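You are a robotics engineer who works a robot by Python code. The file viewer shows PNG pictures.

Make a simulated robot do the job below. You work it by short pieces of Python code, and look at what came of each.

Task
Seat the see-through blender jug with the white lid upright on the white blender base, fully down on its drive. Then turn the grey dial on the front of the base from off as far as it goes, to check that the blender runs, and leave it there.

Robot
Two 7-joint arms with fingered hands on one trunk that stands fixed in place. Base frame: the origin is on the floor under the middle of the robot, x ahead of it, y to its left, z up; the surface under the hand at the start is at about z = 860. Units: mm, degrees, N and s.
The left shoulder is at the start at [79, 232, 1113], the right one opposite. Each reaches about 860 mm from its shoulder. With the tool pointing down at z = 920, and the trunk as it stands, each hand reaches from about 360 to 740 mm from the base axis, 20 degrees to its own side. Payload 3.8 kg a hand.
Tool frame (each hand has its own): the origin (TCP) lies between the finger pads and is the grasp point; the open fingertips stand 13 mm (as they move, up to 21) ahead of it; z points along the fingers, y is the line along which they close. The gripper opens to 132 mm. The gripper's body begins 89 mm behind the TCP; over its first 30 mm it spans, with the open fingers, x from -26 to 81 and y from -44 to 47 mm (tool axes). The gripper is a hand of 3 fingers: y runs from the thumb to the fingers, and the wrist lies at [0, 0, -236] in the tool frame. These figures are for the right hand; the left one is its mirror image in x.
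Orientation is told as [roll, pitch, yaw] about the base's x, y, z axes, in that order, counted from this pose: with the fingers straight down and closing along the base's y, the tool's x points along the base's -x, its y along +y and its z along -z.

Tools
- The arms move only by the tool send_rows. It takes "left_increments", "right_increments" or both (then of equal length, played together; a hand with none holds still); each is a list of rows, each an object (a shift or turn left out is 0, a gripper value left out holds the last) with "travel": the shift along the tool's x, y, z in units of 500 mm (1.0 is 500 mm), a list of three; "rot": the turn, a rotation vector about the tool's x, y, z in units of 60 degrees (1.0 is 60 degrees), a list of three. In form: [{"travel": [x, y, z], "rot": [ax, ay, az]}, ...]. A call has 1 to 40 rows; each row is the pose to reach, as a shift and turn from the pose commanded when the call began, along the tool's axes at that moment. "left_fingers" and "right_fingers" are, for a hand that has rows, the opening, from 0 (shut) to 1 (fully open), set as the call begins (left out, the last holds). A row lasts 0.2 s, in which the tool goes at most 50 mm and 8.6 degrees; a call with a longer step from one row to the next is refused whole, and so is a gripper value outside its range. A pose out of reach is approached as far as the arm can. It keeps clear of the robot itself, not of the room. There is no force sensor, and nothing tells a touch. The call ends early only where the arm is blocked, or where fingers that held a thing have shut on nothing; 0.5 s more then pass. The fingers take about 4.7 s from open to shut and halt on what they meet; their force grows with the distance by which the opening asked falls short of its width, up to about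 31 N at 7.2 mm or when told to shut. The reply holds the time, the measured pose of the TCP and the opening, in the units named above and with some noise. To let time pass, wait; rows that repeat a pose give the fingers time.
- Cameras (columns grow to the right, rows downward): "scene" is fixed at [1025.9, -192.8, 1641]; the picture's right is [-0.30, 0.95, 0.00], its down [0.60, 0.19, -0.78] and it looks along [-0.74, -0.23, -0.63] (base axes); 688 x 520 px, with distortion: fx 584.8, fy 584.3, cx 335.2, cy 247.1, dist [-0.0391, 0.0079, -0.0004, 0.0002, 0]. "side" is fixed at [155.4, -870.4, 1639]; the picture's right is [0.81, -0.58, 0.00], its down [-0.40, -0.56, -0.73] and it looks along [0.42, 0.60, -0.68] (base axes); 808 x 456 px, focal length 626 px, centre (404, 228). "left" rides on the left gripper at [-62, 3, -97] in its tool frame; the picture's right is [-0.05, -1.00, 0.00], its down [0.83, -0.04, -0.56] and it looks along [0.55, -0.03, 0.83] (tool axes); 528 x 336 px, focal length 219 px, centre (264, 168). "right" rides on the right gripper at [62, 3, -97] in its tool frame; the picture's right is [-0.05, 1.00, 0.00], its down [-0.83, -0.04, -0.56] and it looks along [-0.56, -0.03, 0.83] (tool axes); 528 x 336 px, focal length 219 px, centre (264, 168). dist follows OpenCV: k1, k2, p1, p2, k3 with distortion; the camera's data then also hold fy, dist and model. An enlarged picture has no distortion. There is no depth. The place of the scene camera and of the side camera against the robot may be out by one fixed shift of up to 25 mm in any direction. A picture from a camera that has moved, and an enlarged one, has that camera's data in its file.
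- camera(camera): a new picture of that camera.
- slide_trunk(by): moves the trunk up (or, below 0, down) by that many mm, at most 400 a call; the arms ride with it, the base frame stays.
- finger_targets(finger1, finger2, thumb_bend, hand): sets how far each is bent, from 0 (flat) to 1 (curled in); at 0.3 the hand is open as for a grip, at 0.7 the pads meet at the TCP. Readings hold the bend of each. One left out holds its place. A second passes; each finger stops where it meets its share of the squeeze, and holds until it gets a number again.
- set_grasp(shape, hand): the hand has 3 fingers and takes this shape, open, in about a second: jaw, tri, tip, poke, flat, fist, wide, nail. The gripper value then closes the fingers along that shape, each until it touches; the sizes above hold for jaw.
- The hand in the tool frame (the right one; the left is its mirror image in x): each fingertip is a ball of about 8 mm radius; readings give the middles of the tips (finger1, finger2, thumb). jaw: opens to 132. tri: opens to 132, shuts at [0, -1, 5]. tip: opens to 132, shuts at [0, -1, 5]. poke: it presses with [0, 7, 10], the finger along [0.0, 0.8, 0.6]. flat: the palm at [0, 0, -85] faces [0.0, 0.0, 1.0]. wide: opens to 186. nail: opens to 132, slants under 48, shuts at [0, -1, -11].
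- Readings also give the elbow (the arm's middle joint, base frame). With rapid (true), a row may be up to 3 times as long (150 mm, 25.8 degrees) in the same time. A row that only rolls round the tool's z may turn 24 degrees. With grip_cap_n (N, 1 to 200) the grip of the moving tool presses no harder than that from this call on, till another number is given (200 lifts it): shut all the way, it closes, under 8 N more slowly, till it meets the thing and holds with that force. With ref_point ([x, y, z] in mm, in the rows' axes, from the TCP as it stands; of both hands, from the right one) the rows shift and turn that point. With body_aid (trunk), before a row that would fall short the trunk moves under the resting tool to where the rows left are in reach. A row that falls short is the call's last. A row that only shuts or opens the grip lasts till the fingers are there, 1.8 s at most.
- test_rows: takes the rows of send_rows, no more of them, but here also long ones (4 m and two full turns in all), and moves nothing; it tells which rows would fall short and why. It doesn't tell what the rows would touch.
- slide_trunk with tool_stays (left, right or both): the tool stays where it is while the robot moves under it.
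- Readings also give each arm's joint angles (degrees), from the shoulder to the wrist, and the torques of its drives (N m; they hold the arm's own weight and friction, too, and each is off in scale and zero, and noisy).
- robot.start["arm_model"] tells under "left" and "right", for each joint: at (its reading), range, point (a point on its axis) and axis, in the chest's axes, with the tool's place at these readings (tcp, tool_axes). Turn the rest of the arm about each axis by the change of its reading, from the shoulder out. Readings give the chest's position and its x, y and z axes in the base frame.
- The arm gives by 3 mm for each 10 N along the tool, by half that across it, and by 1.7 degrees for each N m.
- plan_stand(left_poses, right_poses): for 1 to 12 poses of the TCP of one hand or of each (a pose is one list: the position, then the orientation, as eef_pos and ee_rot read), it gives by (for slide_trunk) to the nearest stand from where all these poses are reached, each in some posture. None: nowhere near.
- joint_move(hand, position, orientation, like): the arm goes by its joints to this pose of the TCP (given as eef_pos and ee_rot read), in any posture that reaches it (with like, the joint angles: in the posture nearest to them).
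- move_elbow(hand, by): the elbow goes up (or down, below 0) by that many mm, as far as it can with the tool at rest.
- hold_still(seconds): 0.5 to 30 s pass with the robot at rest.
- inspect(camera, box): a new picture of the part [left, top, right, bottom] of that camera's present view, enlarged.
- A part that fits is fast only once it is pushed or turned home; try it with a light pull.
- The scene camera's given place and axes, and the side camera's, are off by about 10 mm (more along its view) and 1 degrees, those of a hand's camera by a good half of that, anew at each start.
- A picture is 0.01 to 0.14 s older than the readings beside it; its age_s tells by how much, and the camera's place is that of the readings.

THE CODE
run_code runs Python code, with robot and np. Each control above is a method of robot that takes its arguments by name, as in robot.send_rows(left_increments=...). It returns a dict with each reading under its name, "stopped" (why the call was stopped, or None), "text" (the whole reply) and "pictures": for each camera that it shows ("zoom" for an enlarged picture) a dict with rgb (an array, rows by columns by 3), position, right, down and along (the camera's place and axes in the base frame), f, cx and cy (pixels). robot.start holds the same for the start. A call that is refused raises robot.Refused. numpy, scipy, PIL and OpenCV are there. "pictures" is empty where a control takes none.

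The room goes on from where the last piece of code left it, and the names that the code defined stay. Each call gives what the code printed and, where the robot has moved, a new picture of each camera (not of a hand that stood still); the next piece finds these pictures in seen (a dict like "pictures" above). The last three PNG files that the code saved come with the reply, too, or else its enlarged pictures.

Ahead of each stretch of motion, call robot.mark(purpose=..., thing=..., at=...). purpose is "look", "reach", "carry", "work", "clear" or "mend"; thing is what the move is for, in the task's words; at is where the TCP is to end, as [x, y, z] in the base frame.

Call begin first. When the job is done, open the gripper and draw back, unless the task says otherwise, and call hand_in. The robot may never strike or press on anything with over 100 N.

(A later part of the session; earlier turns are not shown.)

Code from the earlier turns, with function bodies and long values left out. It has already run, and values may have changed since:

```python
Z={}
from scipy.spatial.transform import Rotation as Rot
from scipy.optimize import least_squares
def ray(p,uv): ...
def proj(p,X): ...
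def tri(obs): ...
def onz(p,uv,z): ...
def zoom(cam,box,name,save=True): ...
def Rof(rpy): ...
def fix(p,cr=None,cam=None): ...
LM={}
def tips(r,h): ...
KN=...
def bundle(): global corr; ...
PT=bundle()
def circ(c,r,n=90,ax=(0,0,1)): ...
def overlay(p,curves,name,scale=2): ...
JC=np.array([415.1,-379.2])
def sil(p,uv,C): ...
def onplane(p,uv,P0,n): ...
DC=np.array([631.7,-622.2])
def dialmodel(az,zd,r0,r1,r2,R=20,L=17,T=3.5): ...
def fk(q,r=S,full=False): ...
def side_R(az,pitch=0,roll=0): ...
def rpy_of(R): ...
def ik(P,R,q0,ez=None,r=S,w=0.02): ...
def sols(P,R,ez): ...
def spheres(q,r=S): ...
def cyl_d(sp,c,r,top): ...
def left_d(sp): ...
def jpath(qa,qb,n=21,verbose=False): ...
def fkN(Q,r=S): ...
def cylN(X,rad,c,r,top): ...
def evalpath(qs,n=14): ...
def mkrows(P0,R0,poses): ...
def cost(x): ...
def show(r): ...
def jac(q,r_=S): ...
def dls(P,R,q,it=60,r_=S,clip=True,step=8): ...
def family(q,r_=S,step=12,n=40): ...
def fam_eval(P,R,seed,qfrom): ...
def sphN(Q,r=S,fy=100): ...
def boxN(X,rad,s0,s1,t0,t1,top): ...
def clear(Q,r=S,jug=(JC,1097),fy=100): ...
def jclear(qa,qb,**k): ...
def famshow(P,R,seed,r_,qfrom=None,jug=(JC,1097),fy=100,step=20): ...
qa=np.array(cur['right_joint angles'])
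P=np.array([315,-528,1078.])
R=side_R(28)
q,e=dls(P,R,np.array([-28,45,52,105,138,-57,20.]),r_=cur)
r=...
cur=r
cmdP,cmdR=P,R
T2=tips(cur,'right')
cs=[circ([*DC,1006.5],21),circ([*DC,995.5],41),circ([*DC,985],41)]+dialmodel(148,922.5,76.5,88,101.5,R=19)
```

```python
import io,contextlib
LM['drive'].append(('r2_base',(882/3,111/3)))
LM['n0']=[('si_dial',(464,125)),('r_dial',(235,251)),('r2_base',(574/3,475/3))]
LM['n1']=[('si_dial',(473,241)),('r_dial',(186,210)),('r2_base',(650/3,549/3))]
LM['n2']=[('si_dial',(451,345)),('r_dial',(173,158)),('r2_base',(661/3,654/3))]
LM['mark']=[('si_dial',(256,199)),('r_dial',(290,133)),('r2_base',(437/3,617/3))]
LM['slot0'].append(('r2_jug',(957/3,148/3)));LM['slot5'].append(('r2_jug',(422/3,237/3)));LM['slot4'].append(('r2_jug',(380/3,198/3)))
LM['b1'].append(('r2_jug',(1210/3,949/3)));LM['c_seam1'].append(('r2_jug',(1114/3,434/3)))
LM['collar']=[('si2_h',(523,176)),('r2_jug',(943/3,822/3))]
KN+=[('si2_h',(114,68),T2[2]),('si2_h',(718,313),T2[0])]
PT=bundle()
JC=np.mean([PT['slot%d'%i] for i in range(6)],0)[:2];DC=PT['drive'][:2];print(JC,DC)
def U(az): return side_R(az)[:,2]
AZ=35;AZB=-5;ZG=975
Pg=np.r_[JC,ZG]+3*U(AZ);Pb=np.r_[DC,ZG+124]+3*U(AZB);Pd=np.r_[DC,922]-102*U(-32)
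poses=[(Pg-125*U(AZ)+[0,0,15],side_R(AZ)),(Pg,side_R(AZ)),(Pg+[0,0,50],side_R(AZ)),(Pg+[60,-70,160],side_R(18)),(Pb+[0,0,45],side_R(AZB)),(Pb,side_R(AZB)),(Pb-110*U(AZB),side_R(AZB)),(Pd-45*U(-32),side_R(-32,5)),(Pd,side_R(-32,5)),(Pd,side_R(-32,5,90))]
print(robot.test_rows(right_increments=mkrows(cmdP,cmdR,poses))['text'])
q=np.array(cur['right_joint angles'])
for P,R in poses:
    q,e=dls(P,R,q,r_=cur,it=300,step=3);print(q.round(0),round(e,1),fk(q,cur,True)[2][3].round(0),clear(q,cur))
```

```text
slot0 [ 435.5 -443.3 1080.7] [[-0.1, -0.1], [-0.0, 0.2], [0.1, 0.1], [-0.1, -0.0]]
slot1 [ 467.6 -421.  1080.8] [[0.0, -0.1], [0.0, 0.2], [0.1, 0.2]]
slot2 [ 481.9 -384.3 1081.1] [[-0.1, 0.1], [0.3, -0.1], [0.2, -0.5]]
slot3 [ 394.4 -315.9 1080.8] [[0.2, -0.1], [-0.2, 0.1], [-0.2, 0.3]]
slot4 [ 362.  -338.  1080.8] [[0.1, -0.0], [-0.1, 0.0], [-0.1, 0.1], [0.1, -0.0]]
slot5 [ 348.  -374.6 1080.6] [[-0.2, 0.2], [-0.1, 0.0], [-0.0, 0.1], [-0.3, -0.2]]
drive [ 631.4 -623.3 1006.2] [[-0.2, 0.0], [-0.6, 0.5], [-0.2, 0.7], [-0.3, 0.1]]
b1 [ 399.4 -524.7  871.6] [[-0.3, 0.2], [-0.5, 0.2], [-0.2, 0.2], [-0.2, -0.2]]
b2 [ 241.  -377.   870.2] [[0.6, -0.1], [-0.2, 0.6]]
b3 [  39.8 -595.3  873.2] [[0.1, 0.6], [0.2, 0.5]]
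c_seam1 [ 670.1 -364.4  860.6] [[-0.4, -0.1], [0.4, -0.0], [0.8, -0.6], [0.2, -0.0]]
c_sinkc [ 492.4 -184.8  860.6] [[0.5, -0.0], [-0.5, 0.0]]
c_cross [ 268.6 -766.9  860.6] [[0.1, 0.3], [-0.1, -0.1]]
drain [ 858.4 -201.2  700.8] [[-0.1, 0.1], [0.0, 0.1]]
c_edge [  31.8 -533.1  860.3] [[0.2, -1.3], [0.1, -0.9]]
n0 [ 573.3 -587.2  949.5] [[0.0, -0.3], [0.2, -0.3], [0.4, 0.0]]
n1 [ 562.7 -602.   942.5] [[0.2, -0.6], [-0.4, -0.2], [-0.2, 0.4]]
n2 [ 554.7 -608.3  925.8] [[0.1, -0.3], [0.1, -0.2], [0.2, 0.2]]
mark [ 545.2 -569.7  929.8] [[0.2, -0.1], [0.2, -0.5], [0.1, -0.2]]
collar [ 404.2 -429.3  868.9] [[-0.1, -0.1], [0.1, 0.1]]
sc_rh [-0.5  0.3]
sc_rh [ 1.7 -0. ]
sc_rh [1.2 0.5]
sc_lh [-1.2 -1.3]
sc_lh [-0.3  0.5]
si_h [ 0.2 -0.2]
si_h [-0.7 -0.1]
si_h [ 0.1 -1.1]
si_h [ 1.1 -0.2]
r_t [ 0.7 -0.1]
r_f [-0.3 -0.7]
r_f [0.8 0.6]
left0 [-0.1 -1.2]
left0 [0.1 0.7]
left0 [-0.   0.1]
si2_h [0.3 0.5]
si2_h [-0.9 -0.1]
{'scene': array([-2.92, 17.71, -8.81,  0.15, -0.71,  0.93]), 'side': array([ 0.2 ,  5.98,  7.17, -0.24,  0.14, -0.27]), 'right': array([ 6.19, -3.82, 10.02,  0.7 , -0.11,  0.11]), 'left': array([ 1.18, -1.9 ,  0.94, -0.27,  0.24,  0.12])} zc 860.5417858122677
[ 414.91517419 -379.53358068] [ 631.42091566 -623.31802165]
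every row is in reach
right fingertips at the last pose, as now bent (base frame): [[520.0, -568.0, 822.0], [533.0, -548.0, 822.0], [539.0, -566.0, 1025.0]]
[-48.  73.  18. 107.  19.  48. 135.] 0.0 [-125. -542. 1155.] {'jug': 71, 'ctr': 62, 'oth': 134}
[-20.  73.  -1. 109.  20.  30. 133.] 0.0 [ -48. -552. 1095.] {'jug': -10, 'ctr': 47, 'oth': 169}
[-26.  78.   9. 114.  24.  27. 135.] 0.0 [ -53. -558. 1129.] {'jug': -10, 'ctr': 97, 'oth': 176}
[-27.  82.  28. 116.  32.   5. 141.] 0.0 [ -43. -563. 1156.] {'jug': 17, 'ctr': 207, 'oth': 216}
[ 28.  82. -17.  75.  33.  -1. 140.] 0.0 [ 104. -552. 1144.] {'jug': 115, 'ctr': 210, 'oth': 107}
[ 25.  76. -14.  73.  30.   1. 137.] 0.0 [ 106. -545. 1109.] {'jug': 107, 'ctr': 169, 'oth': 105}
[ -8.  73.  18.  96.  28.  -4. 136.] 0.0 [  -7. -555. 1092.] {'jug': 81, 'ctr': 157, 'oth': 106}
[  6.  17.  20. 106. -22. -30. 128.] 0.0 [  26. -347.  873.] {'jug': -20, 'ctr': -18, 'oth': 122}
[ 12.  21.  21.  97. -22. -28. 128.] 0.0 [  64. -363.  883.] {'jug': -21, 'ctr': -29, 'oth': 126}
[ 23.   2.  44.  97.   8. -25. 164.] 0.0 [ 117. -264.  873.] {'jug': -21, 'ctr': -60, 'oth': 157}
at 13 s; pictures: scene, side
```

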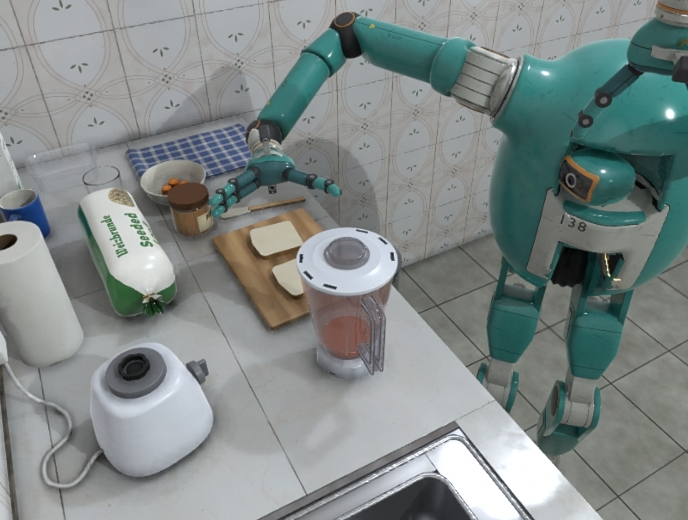

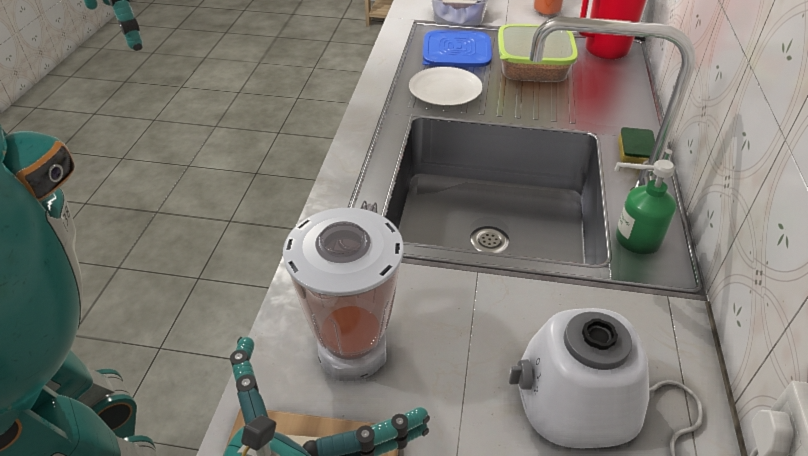

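```python
def go(poses,fingers=None,test=False,**kw):
    global cmdP,cmdR,cur
    rows=mkrows(cmdP,cmdR,poses)
    if test: return robot.test_rows(right_increments=rows)['text']
    if fingers is not None: kw['right_fingers']=fingers
    r=robot.send_rows(right_increments=rows,**kw);cur=r
    cmdP,cmdR=np.array(poses[-1][0],float),poses[-1][1]
    show(r);print('pos err',(np.array(r['right_eef_pos'])-cmdP).round(1),'rot err (tool)',np.degrees(Rot.from_matrix(cmdR.T@Rof(r['right_ee_rot'])).as_rotvec()).round(2))
    if r['stopped']: print(r['text'][:600])
    return r
def ease(n):
    t=np.linspace(0,1,n+1)[1:];return t*t*(3-2*t)*0.75+0.25*t
def bez(cp,t):
    cp=[np.array(c,float) for c in cp]
    while len(cp)>1: cp=[a+(b-a)*t for a,b in zip(cp[:-1],cp[1:])]
    return cp[0]
Pg=np.r_[JC,ZG]+3*U(AZ)
poses=[(bez([cmdP,Pg-120*U(AZ)+[0,0,10],Pg-50*U(AZ),Pg],t),side_R(28+(AZ-28)*min(1,1.6*t))) for t in ease(12)]
for P,R in poses:
    T=P+np.array([[0,-101,-15],[12,101,-12],[0,-85,-2],[12,85,-2]])@R.T
    print(P.round(0),(np.linalg.norm(T[:,:2]-JC,axis=1)-np.interp(T[:,2],[900,1050,1060],[49,70,75])-10).round(0))
robot.mark(purpose='reach',thing='blender jug',at=Pg.tolist())
r=go(poses,fingers=0.88)
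```

```text
[ 316. -519. 1068.] [ 86. 157.  71. 139.]
[ 318. -505. 1053.] [ 84. 143.  68. 124.]
[ 322. -488. 1035.] [ 81. 129.  64. 111.]
[ 329. -469. 1018.] [ 76. 110.  57.  92.]
[ 340. -450. 1003.] [69. 91. 49. 72.]
[ 352. -433.  992.] [61. 72. 41. 53.]
[ 367. -418.  984.] [53. 56. 32. 37.]
[ 381. -405.  979.] [45. 44. 25. 25.]
[ 394. -395.  976.] [39. 37. 19. 18.]
[ 405. -387.  975.] [35. 33. 17. 15.]
[ 413. -381.  975.] [33. 31. 16. 14.]
[ 417. -378.  975.] [32. 30. 16. 14.]
{'stopped': None, 'clock': 16.3, 'right_eef_pos': [415.8, -377.2, 976.2], 'right_ee_rot': [-92.0, 89.8, 123.2], 'right_opening': 163.8, 'right_bend': [0.16, 0.16, 0.06], 'right_fingertips': [[11.8, 89.1, -5.1], [-11.5, 89.0, -4.6], [-0.3, -91.1, -5.6]], 'right_joint angles': [-20.0, 72.3, 0.0, 109.1, 17.0, 29.7, 135.6], 'right_joint torques': [2.96, 9.09, 4.83, 3.02, 0.24, 0.59, -0.04], 'right_elbow': [-51.6, -545.7, 1090.5], 'chest position': [-15.2, -0.2, 1181.8]}
pos err [-1.6  0.6  1.2] rot err (tool) [0.2  0.01 0.2 ]
at 16 s; pictures: scene, right, side
```

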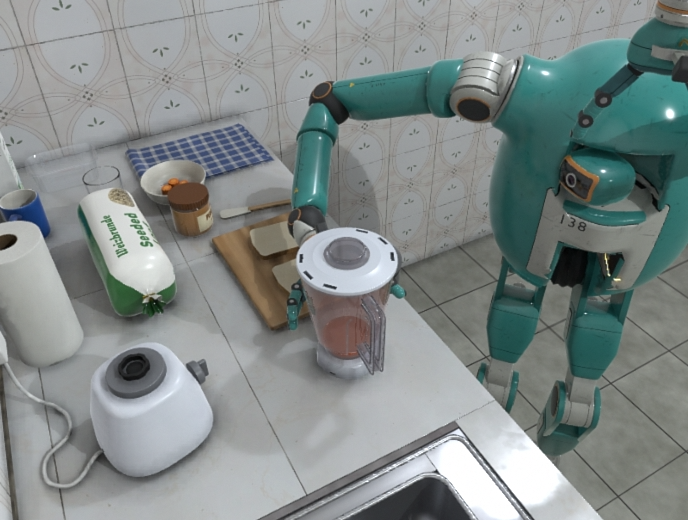

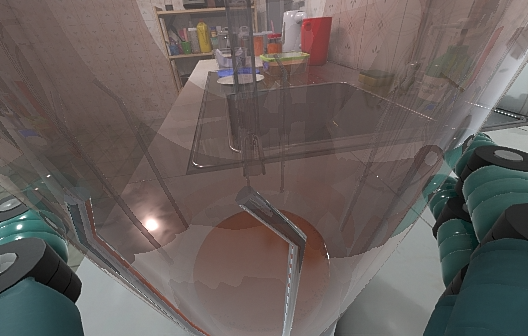

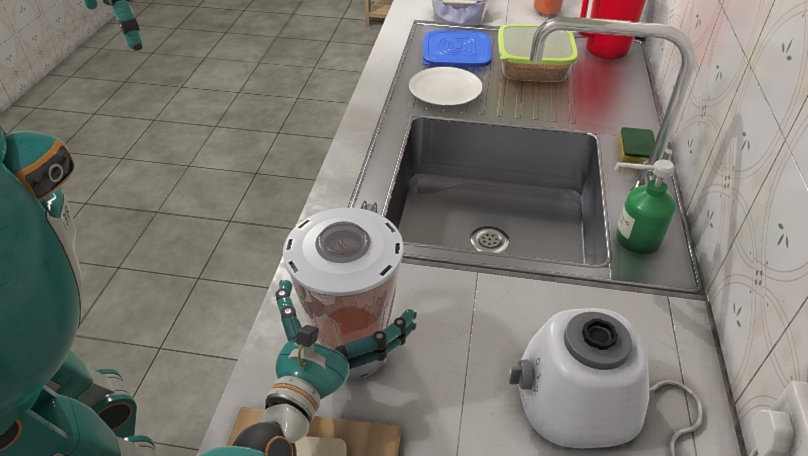

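```python
tq_empty=np.array(cur['right_joint torques'])
r=go([(cmdP,cmdR)],fingers=0.0)
zoom('side',[255,195,435,395],'g_si');zoom('scene',[270,215,430,395],'g_sc')
cs=[circ([*JC,1078],74),circ([*JC,860.5],50.5),circ([*JC,1097],28),tips(cur,'right')]
overlay(fix(Z['g_si']),cs,'o1');overlay(fix(Z['g_sc']),cs,'o2')
```

```text
{'stopped': None, 'clock': 19.2, 'right_eef_pos': [415.9, -377.0, 975.9], 'right_ee_rot': [-78.1, 89.9, 137.1], 'right_opening': 111.0, 'right_bend': [0.36, 0.37, 0.37], 'right_fingertips': [[11.5, 64.9, 6.1], [-12.7, 62.3, 5.6], [-0.2, -63.3, 5.6]], 'right_joint angles': [-19.9, 72.4, -0.1, 109.0, 16.9, 29.8, 135.7], 'right_joint torques': [2.53, 9.23, 5.78, 2.9, 0.36, 0.76, -0.07], 'right_elbow': [-48.0, -547.8, 1090.6], 'chest position': [-15.2, -0.2, 1181.7]}
pos err [-1.5  0.8  0.9] rot err (tool) [ 0.2  -0.02  0.1 ]
at 19 s; pictures: scene, right, side, g_sc.png, o1.png, o2.png
```

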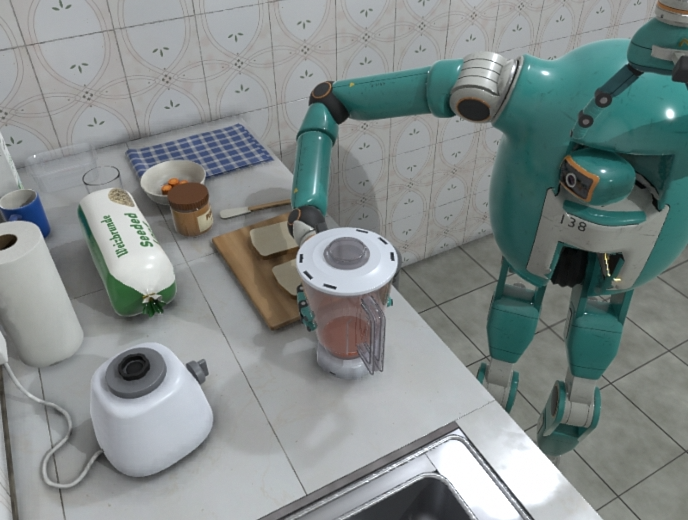

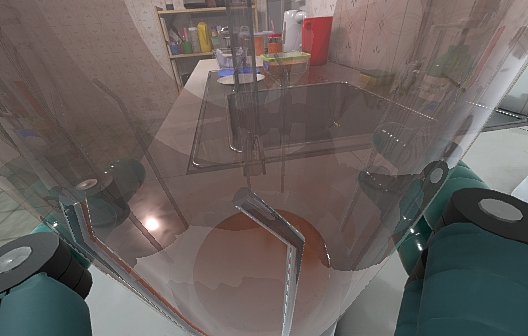

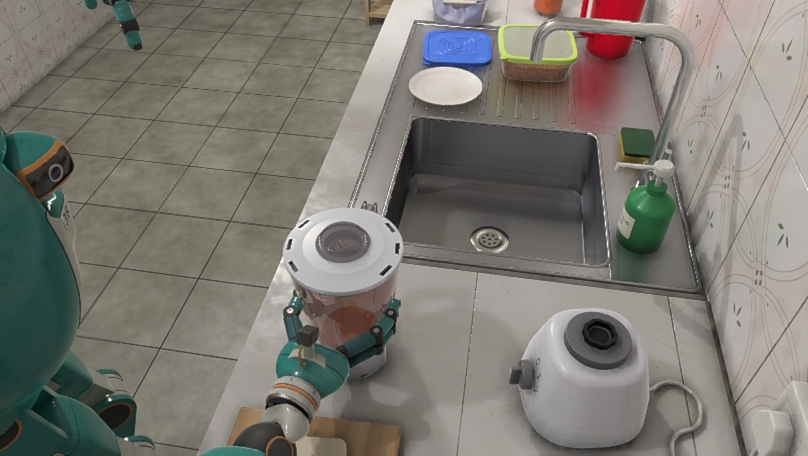

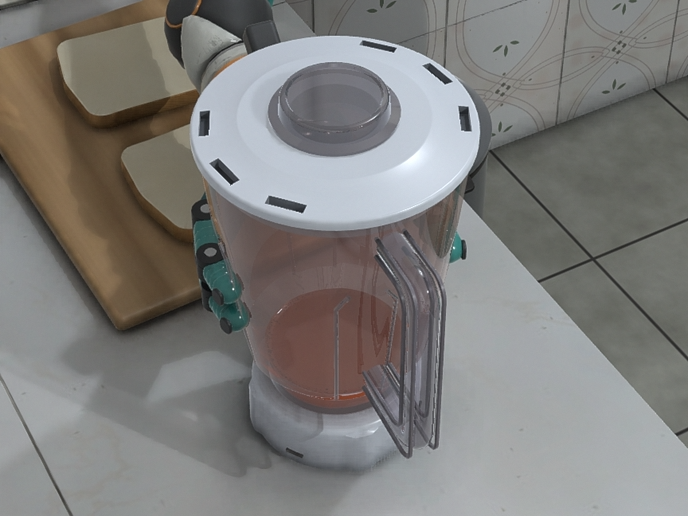

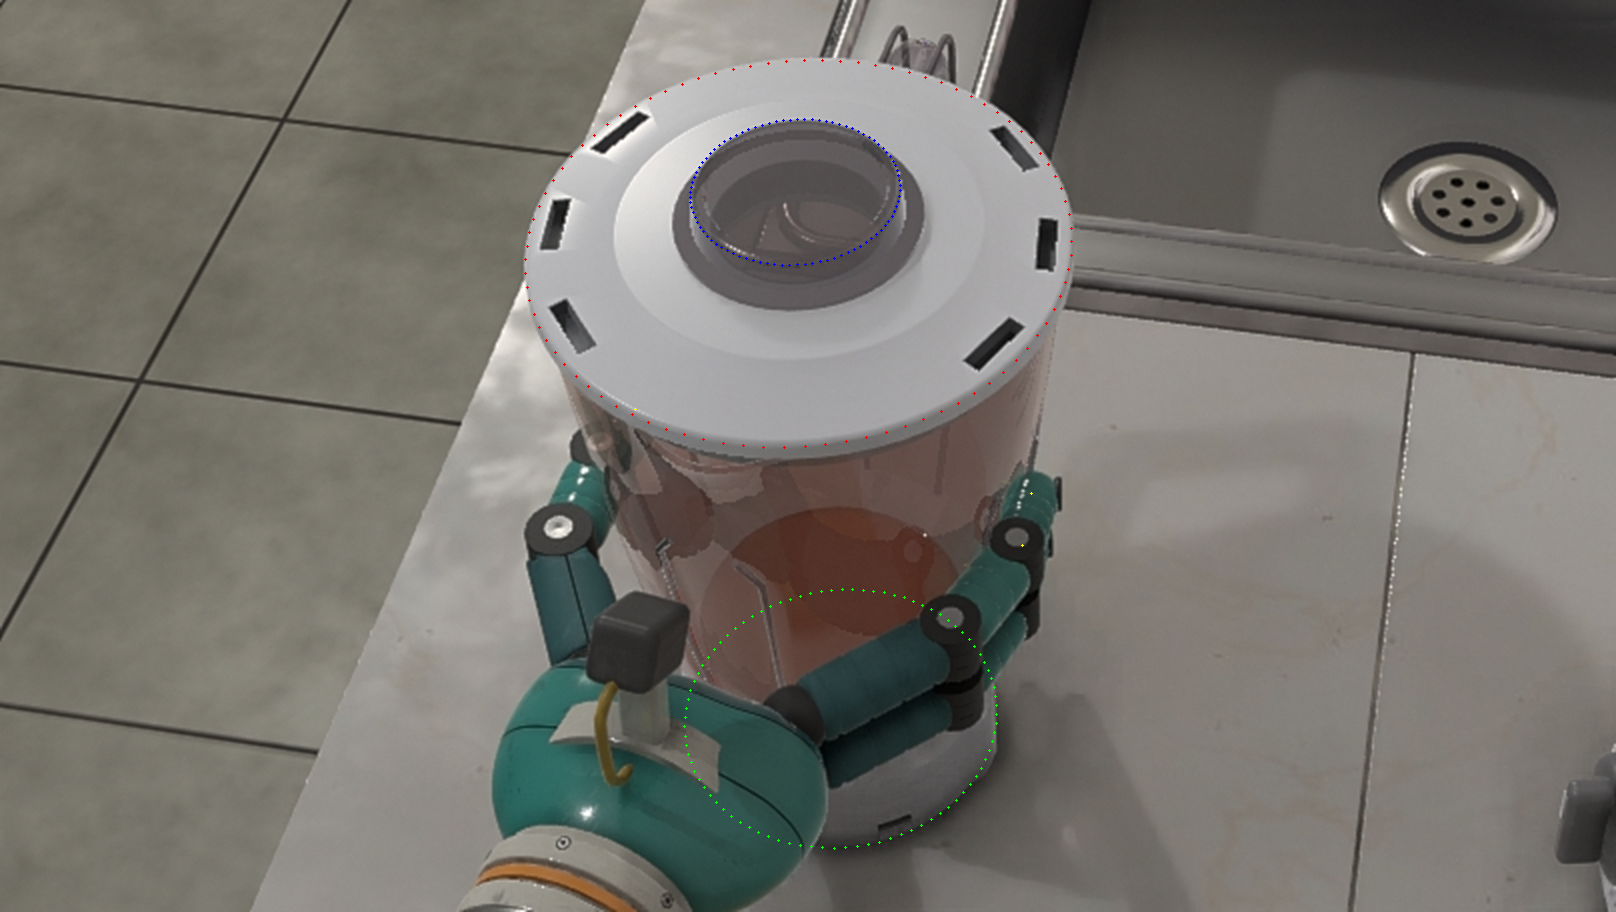

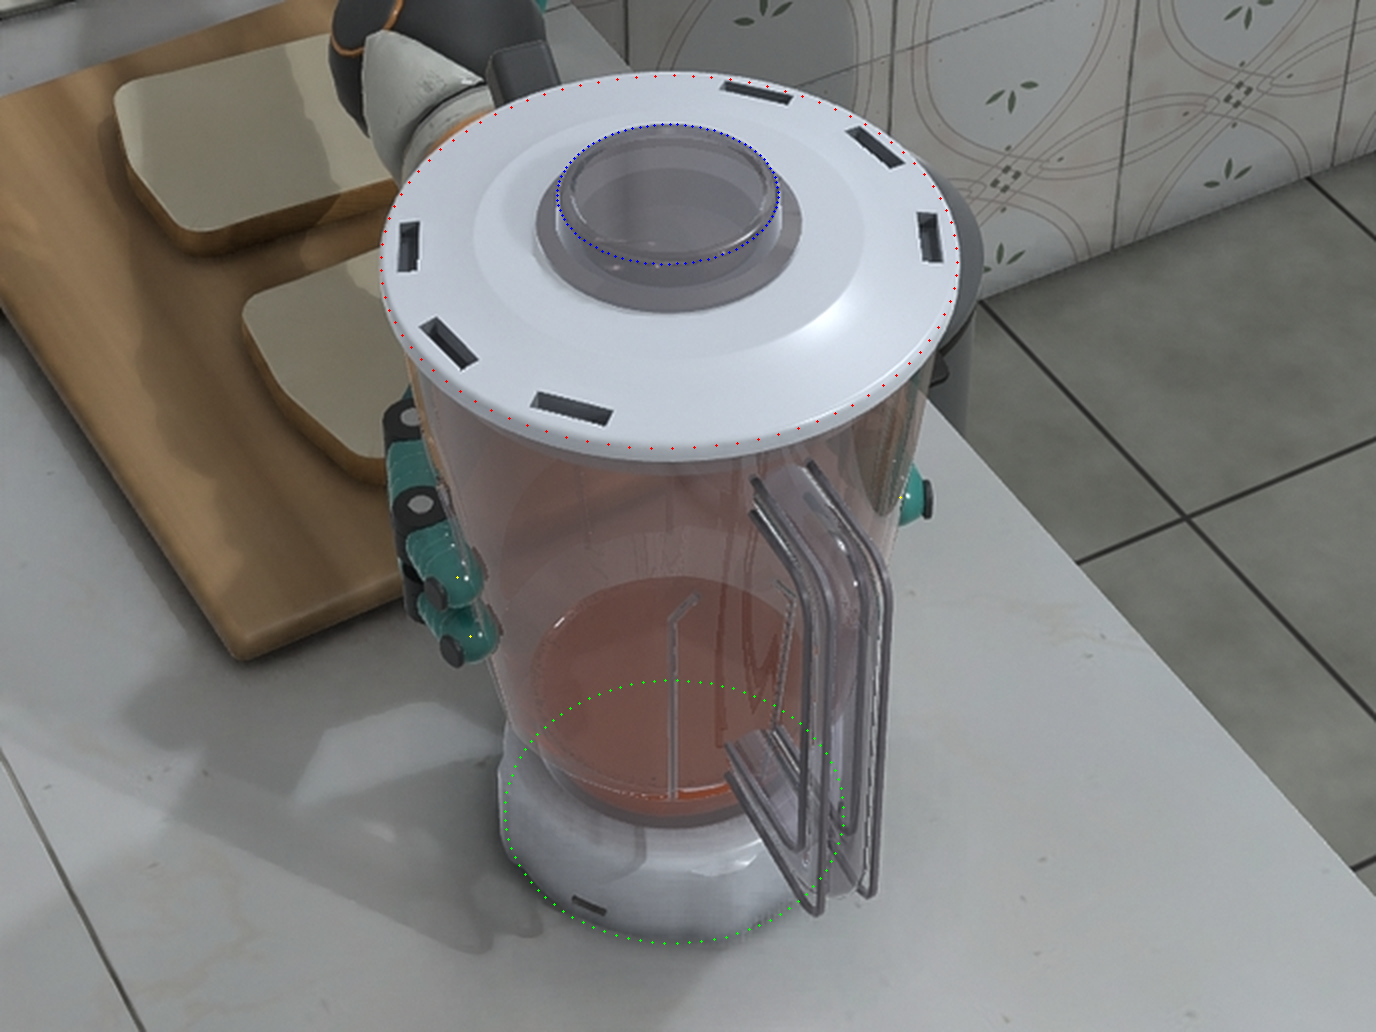

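```python
GP,GR=np.array(cur['right_eef_pos']),Rof(cur['right_ee_rot'])
AZB=12
Pb=np.r_[DC,ZG+124.5]+3*U(AZB)
robot.mark(purpose='carry',thing='blender jug',at=Pb.tolist())
P1=cmdP.copy()
r=go([(P1+[0,0,45*t],cmdR) for t in ease(5)])
JO=np.r_[JC,860.5]
SL=np.array([PT['slot%d'%i] for i in range(6)])-JO
def jugpose_pred(r):
    P,R=np.array(r['right_eef_pos']),Rof(r['right_ee_rot']);M=R@GR.T
    return P+M@(JO-GP),M
def jugcurves(o,M):
    return [o+c@M.T for c in [circ([0,0,217.5],74),circ([0,0,0],51),circ([0,0,236.5],28),SL]]
zoom('side',[245,170,435,380],'g_si');zoom('scene',[270,185,440,380],'g_sc')
o,M=jugpose_pred(cur);print(o,M[:,2])
overlay(fix(Z['g_si']),jugcurves(o,M),'o1');overlay(fix(Z['g_sc']),jugcurves(o,M),'o2')
```

```text
{'stopped': None, 'clock': 20.5, 'right_eef_pos': [417.3, -378.3, 1019.7], 'right_ee_rot': [-56.2, 89.7, 158.9], 'right_opening': 110.6, 'right_bend': [0.36, 0.37, 0.37], 'right_fingertips': [[11.5, 64.9, 6.1], [-12.7, 62.3, 5.6], [-0.2, -63.3, 5.6]], 'right_joint angles': [-25.5, 76.8, 8.4, 113.7, 20.6, 27.0, 137.9], 'right_joint torques': [4.81, 8.26, 7.47, 3.48, 0.52, 1.84, -0.04], 'right_elbow': [-58.3, -555.7, 1122.8], 'chest position': [-14.9, -0.5, 1181.8]}
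pos err [-0.1 -0.5 -0.3] rot err (tool) [ 0.1  -0.17  0.25]
[ 415.89434369 -380.75170065  904.30259012] [ 3.60847187e-03 -6.94624304e-04  9.99993248e-01]
at 21 s; pictures: scene, right, side, g_sc.png, o1.png, o2.png
```

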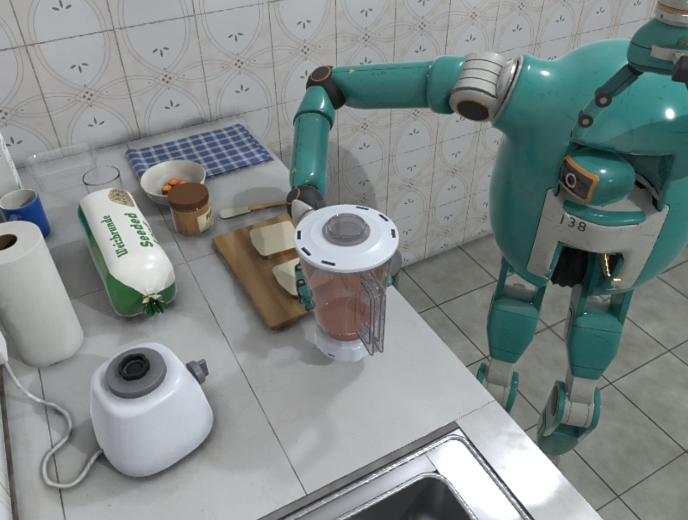

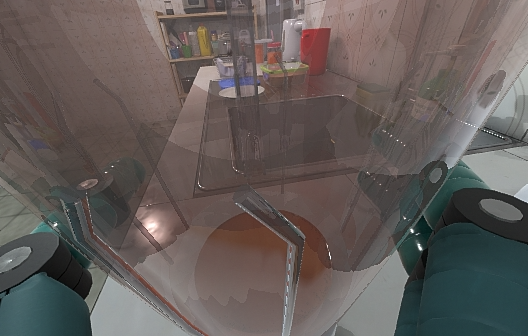

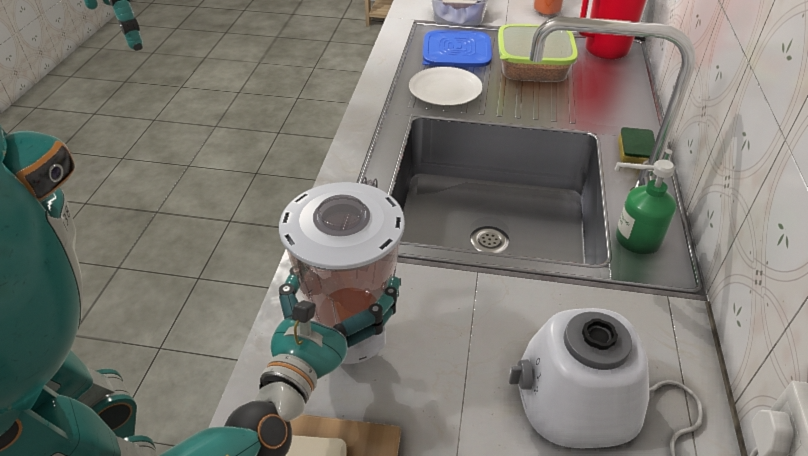

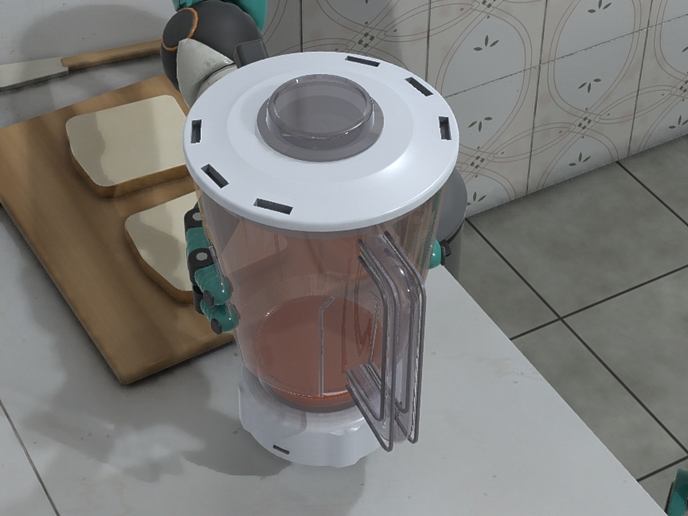

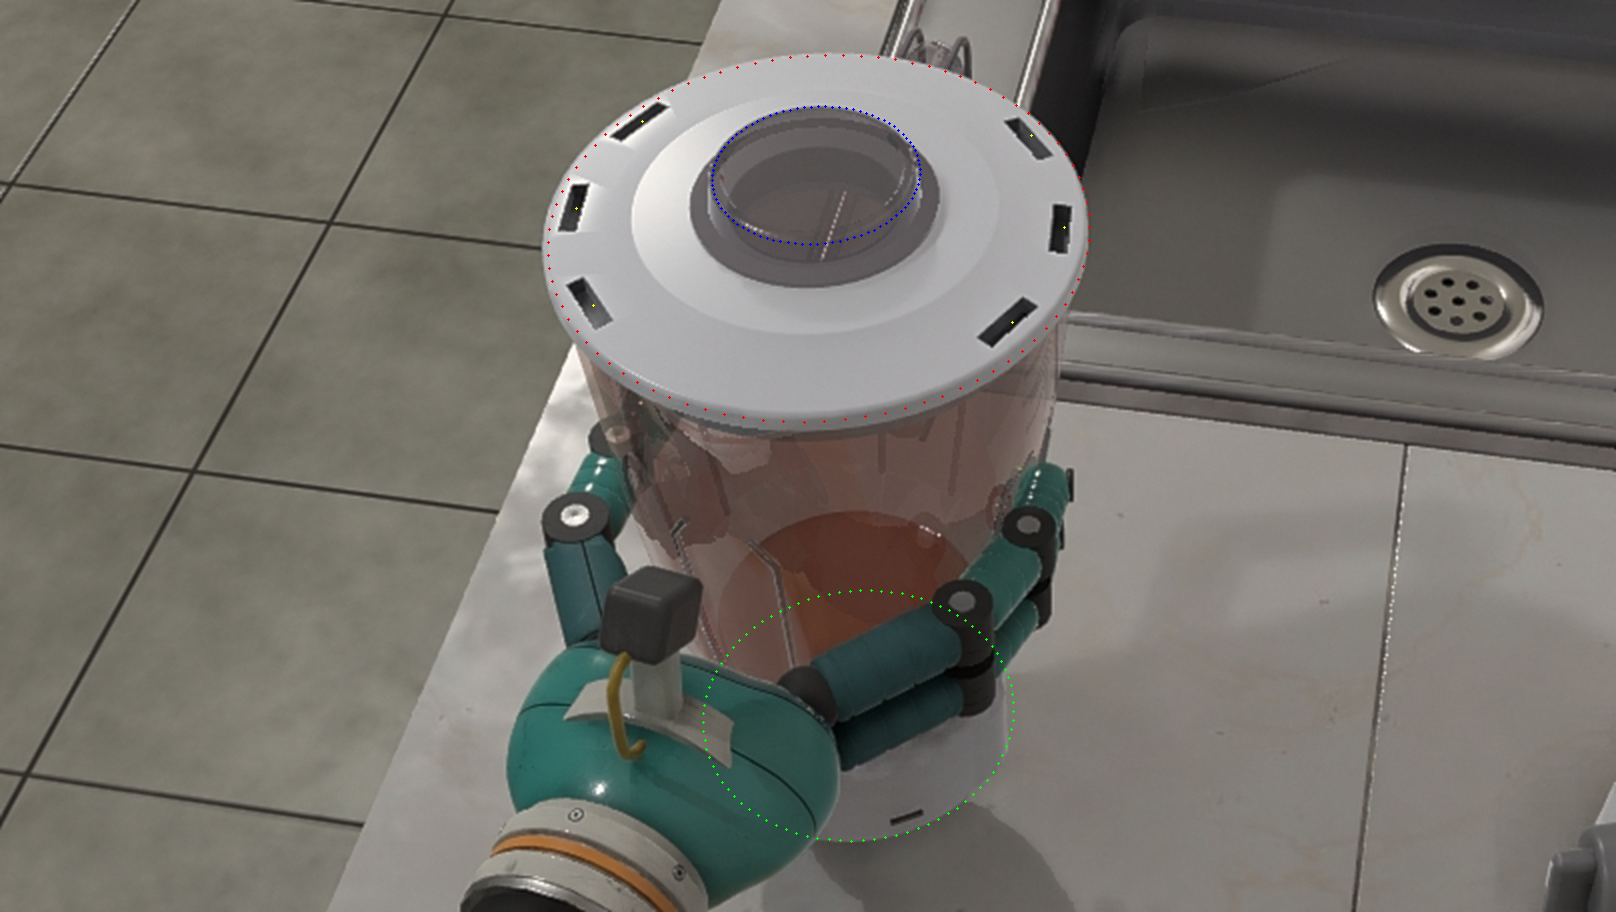

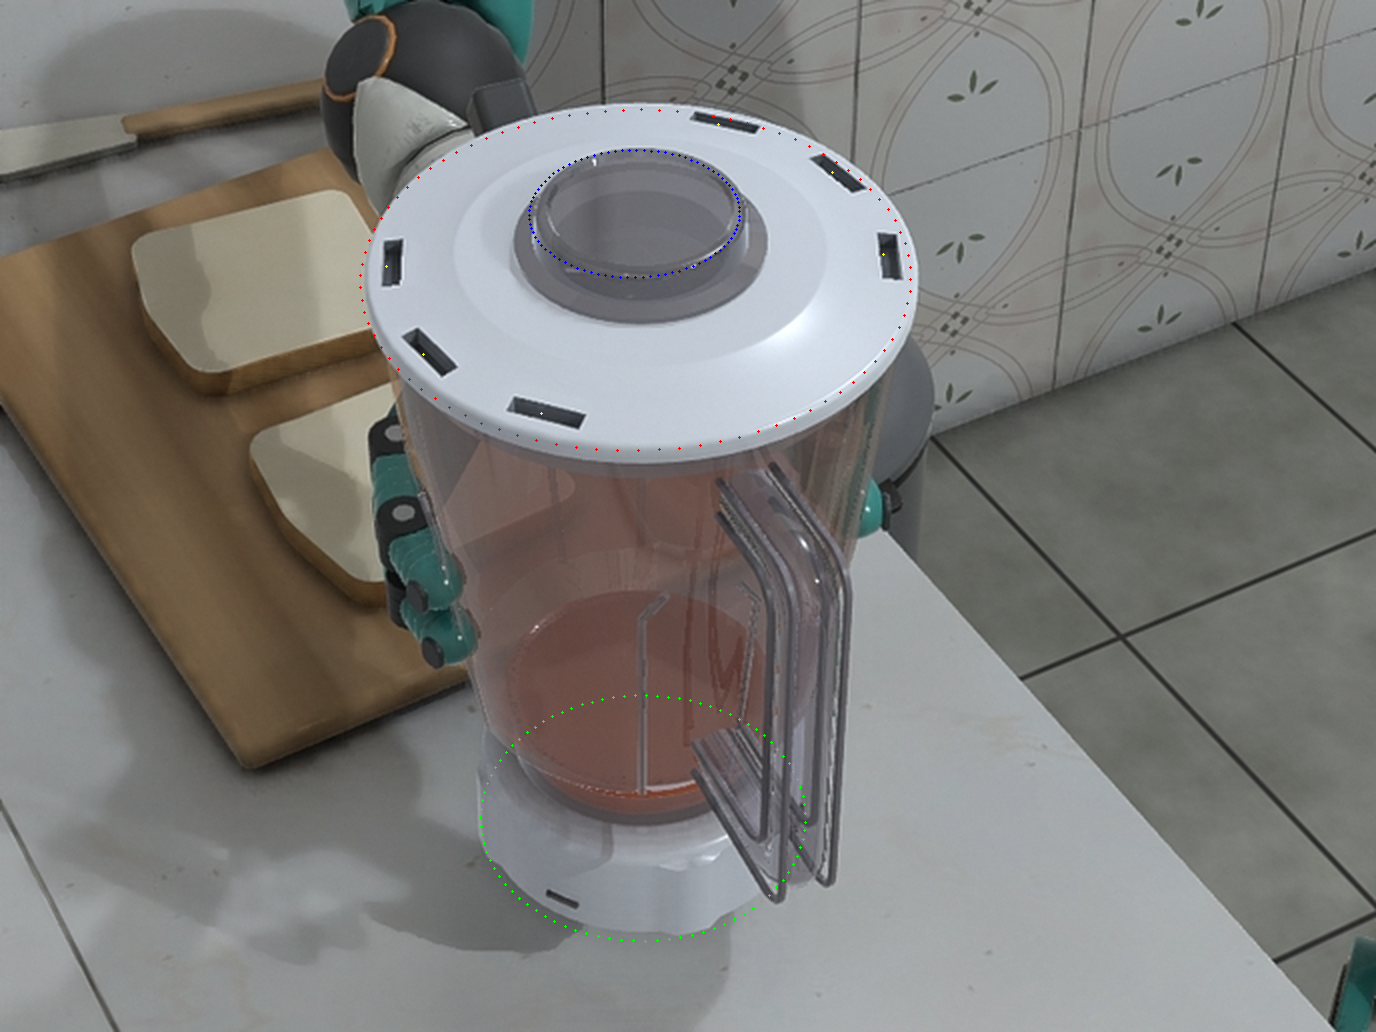

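```python
Ph=np.r_[DC,ZG+157]+2.3*U(AZB)
P1=cmdP.copy()
cp=[P1,P1+[10,-10,120],Ph+[-40,45,50],Ph]
poses=[(bez(cp,t),side_R(AZ+(AZB-AZ)*t)) for t in ease(17)]
q=np.array(cur['right_joint angles'])
for P,R in poses:
    q,e=dls(P,R,q,r_=cur,it=300,step=3);print(P.round(0),'bottom',round(P[2]-114.5),'dist',round(np.linalg.norm(P[:2]-DC)),q.round(0))
t=go(poses,test=True);print(t)
if t.startswith('every'):
    r=go(poses)
```

```text
[ 418. -379. 1028.] bottom 913 dist 324 [-26.  77.  10. 115.  21.  26. 138.]
[ 421. -381. 1040.] bottom 926 dist 321 [-28.  77.  13. 116.  22.  24. 139.]
[ 425. -387. 1055.] bottom 941 dist 314 [-29.  78.  16. 116.  23.  23. 140.]
[ 434. -396. 1073.] bottom 958 dist 301 [-30.  80.  19. 116.  24.  22. 141.]
[ 446. -409. 1090.] bottom 976 dist 283 [-30.  82.  22. 114.  26.  21. 143.]
[ 462. -427. 1107.] bottom 993 dist 259 [-29.  85.  23. 111.  27.  21. 146.]
[ 481. -449. 1122.] bottom 1008 dist 230 [-27.  88.  22. 107.  28.  21. 148.]
[ 503. -474. 1135.] bottom 1020 dist 197 [-22.  91.  18. 101.  30.  23. 149.]
[ 526. -500. 1144.] bottom 1029 dist 162 [-14.  94.  10.  94.  31.  25. 151.]
[ 549. -527. 1150.] bottom 1035 dist 127 [ -1.  96.  -3.  87.  30.  26. 154.]
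[ 571. -551. 1153.] bottom 1038 dist 94 [ 13.  95. -15.  80.  25.  28. 159.]
[ 589. -573. 1152.] bottom 1038 dist 66 [ 24.  92. -24.  73.  19.  29. 164.]
[ 605. -590. 1149.] bottom 1035 dist 42 [ 31.  89. -29.  67.  15.  30. 167.]
[ 617. -604. 1145.] bottom 1030 dist 24 [ 36.  87. -33.  62.  11.  31. 169.]
[ 625. -614. 1140.] bottom 1025 dist 11 [ 39.  85. -35.  58.  10.  32. 170.]
[ 631. -620. 1135.] bottom 1021 dist 4 [ 41.  84. -36.  56.   9.  32. 170.]
[ 634. -623. 1132.] bottom 1018 dist 2 [ 42.  83. -36.  55.   8.  32. 170.]
every row is in reach
right fingertips at the last pose, as now bent (base frame): [[653.0, -685.0, 1144.0], [652.0, -682.0, 1120.0], [625.0, -559.0, 1132.0]]
{'stopped': None, 'clock': 24.7, 'right_eef_pos': [633.5, -624.5, 1131.5], 'right_ee_rot': [-55.3, 89.7, 136.9], 'right_opening': 110.7, 'right_bend': [0.36, 0.37, 0.37], 'right_fingertips': [[11.5, 64.9, 6.1], [-12.7, 62.3, 5.6], [-0.2, -63.3, 5.6]], 'right_joint angles': [44.8, 84.2, -42.7, 53.8, 14.1, 33.3, 167.2], 'right_joint torques': [14.72, 14.17, 7.84, -0.08, 0.9, 0.57, -0.1], 'right_elbow': [135.6, -542.8, 1168.0], 'chest position': [-15.0, -0.7, 1182.0]}
pos err [-0.2 -1.7 -0.5] rot err (tool) [ 0.2  -0.17  0.25]
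at 25 s; pictures: scene, right, side
```

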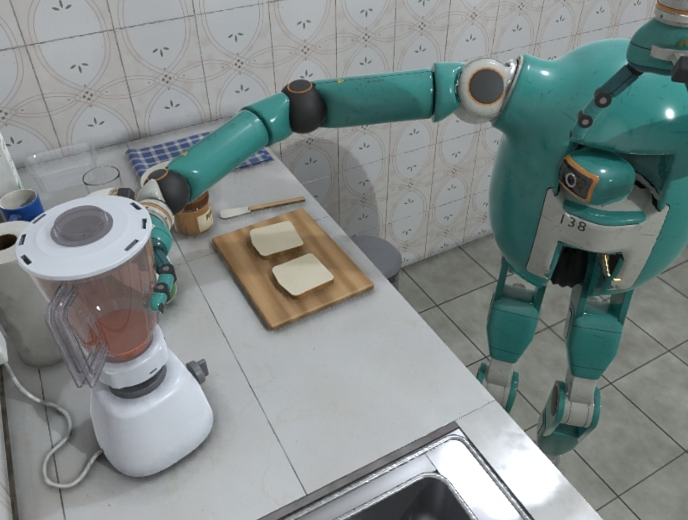

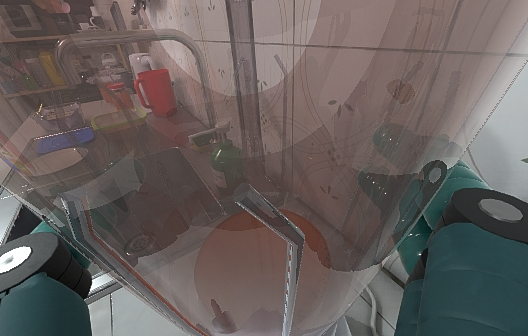

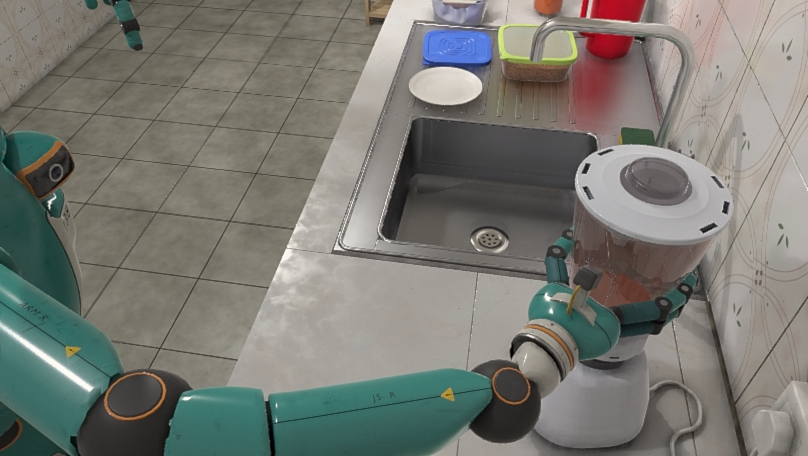

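```python
from scipy import ndimage as ndi
def slot_centres(p,pred,rad=22):
    g=p['rgb'].astype(float).mean(2);out=[]
    for u,v in pred:
        u0,v0=int(round(u)),int(round(v));R_=rad+14
        w=g[max(v0-R_,0):v0+R_,max(u0-R_,0):u0+R_];ou,ov=max(u0-R_,0),max(v0-R_,0)
        thr=0.72*np.percentile(w,75);lab,n=ndi.label(w<thr);best=None
        for k in range(1,n+1):
            m=lab==k
            if m[0].any() or m[-1].any() or m[:,0].any() or m[:,-1].any() or m.sum()<25: continue
            yy,xx=np.nonzero(m);c=np.array([xx.mean()+ou+.5,yy.mean()+ov+.5]);d=np.linalg.norm(c-[u,v])
            if d<rad and(best is None or d<best[0]):best=(d,c)
        out.append(None if best is None else best[1])
    return out
def measure_jug(o,M,names):
    obs=[]
    for n in names:
        p=fix(Z[n]);c=slot_centres(p,proj(p,o+SL@M.T))
        obs+=[(p,i,uv) for i,uv in enumerate(c) if uv is not None]
    def res(x):
        M2=Rot.from_rotvec(x[3:]).as_matrix()@M
        return np.concatenate([proj(p,o+x[:3]+M2@SL[i])[0]-uv for p,i,uv in obs])
    s=least_squares(res,np.zeros(6),loss='soft_l1');M2=Rot.from_rotvec(s.x[3:]).as_matrix()@M;o2=o+s.x[:3]
    print('n',len(obs),'rms px',np.sqrt((s.fun**2).mean()).round(2),'bottom',o2.round(1),'lid centre',(o2+M2@SL.mean(0)).round(1),'tilt',np.degrees(M2[:2,2]).round(2))
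    return o2,M2
measure_jug(JO,np.eye(3),['sc_jug','si_jug'])
o,M=jugpose_pred(cur);print('pred',o.round(1),(o+M@SL.mean(0)).round(1),np.degrees(M[:2,2]).round(2),'drive',DC.round(1))
zoom('side',[560,135,750,255],'h_si',0);zoom('scene',[5,185,165,295],'h_sc',0)
o2,M2=measure_jug(o,M,['h_sc','h_si'])
zoom('side',[575,305,680,385],'h_si2',0);zoom('scene',[85,320,195,415],'h_sc2',0)
cs=jugcurves(o,M)+[circ([*DC,995.2],41),circ([*DC,985],41),(o+M@(PT['collar']-JO))[None]]
overlay(fix(Z['h_sc']),cs,'o1');overlay(fix(Z['h_si2']),cs,'o2');overlay(fix(Z['h_sc2']),cs,'o3')
```

```text
n 12 rms px 0.43 bottom [ 414.7 -380.1  860.1] lid centre [ 415.  -379.5 1080.4] tilt [0.07 0.15]
pred [ 631.2 -626.2 1016.1] [ 631.9 -626.7 1236.4] [ 0.18 -0.11] drive [ 631.4 -623.3]
n 8 rms px 0.95 bottom [ 629.4 -625.6 1017.8] lid centre [ 632.3 -625.  1238.1] tilt [0.76 0.17]
at 25 s; pictures: o1.png, o2.png, o3.png
```

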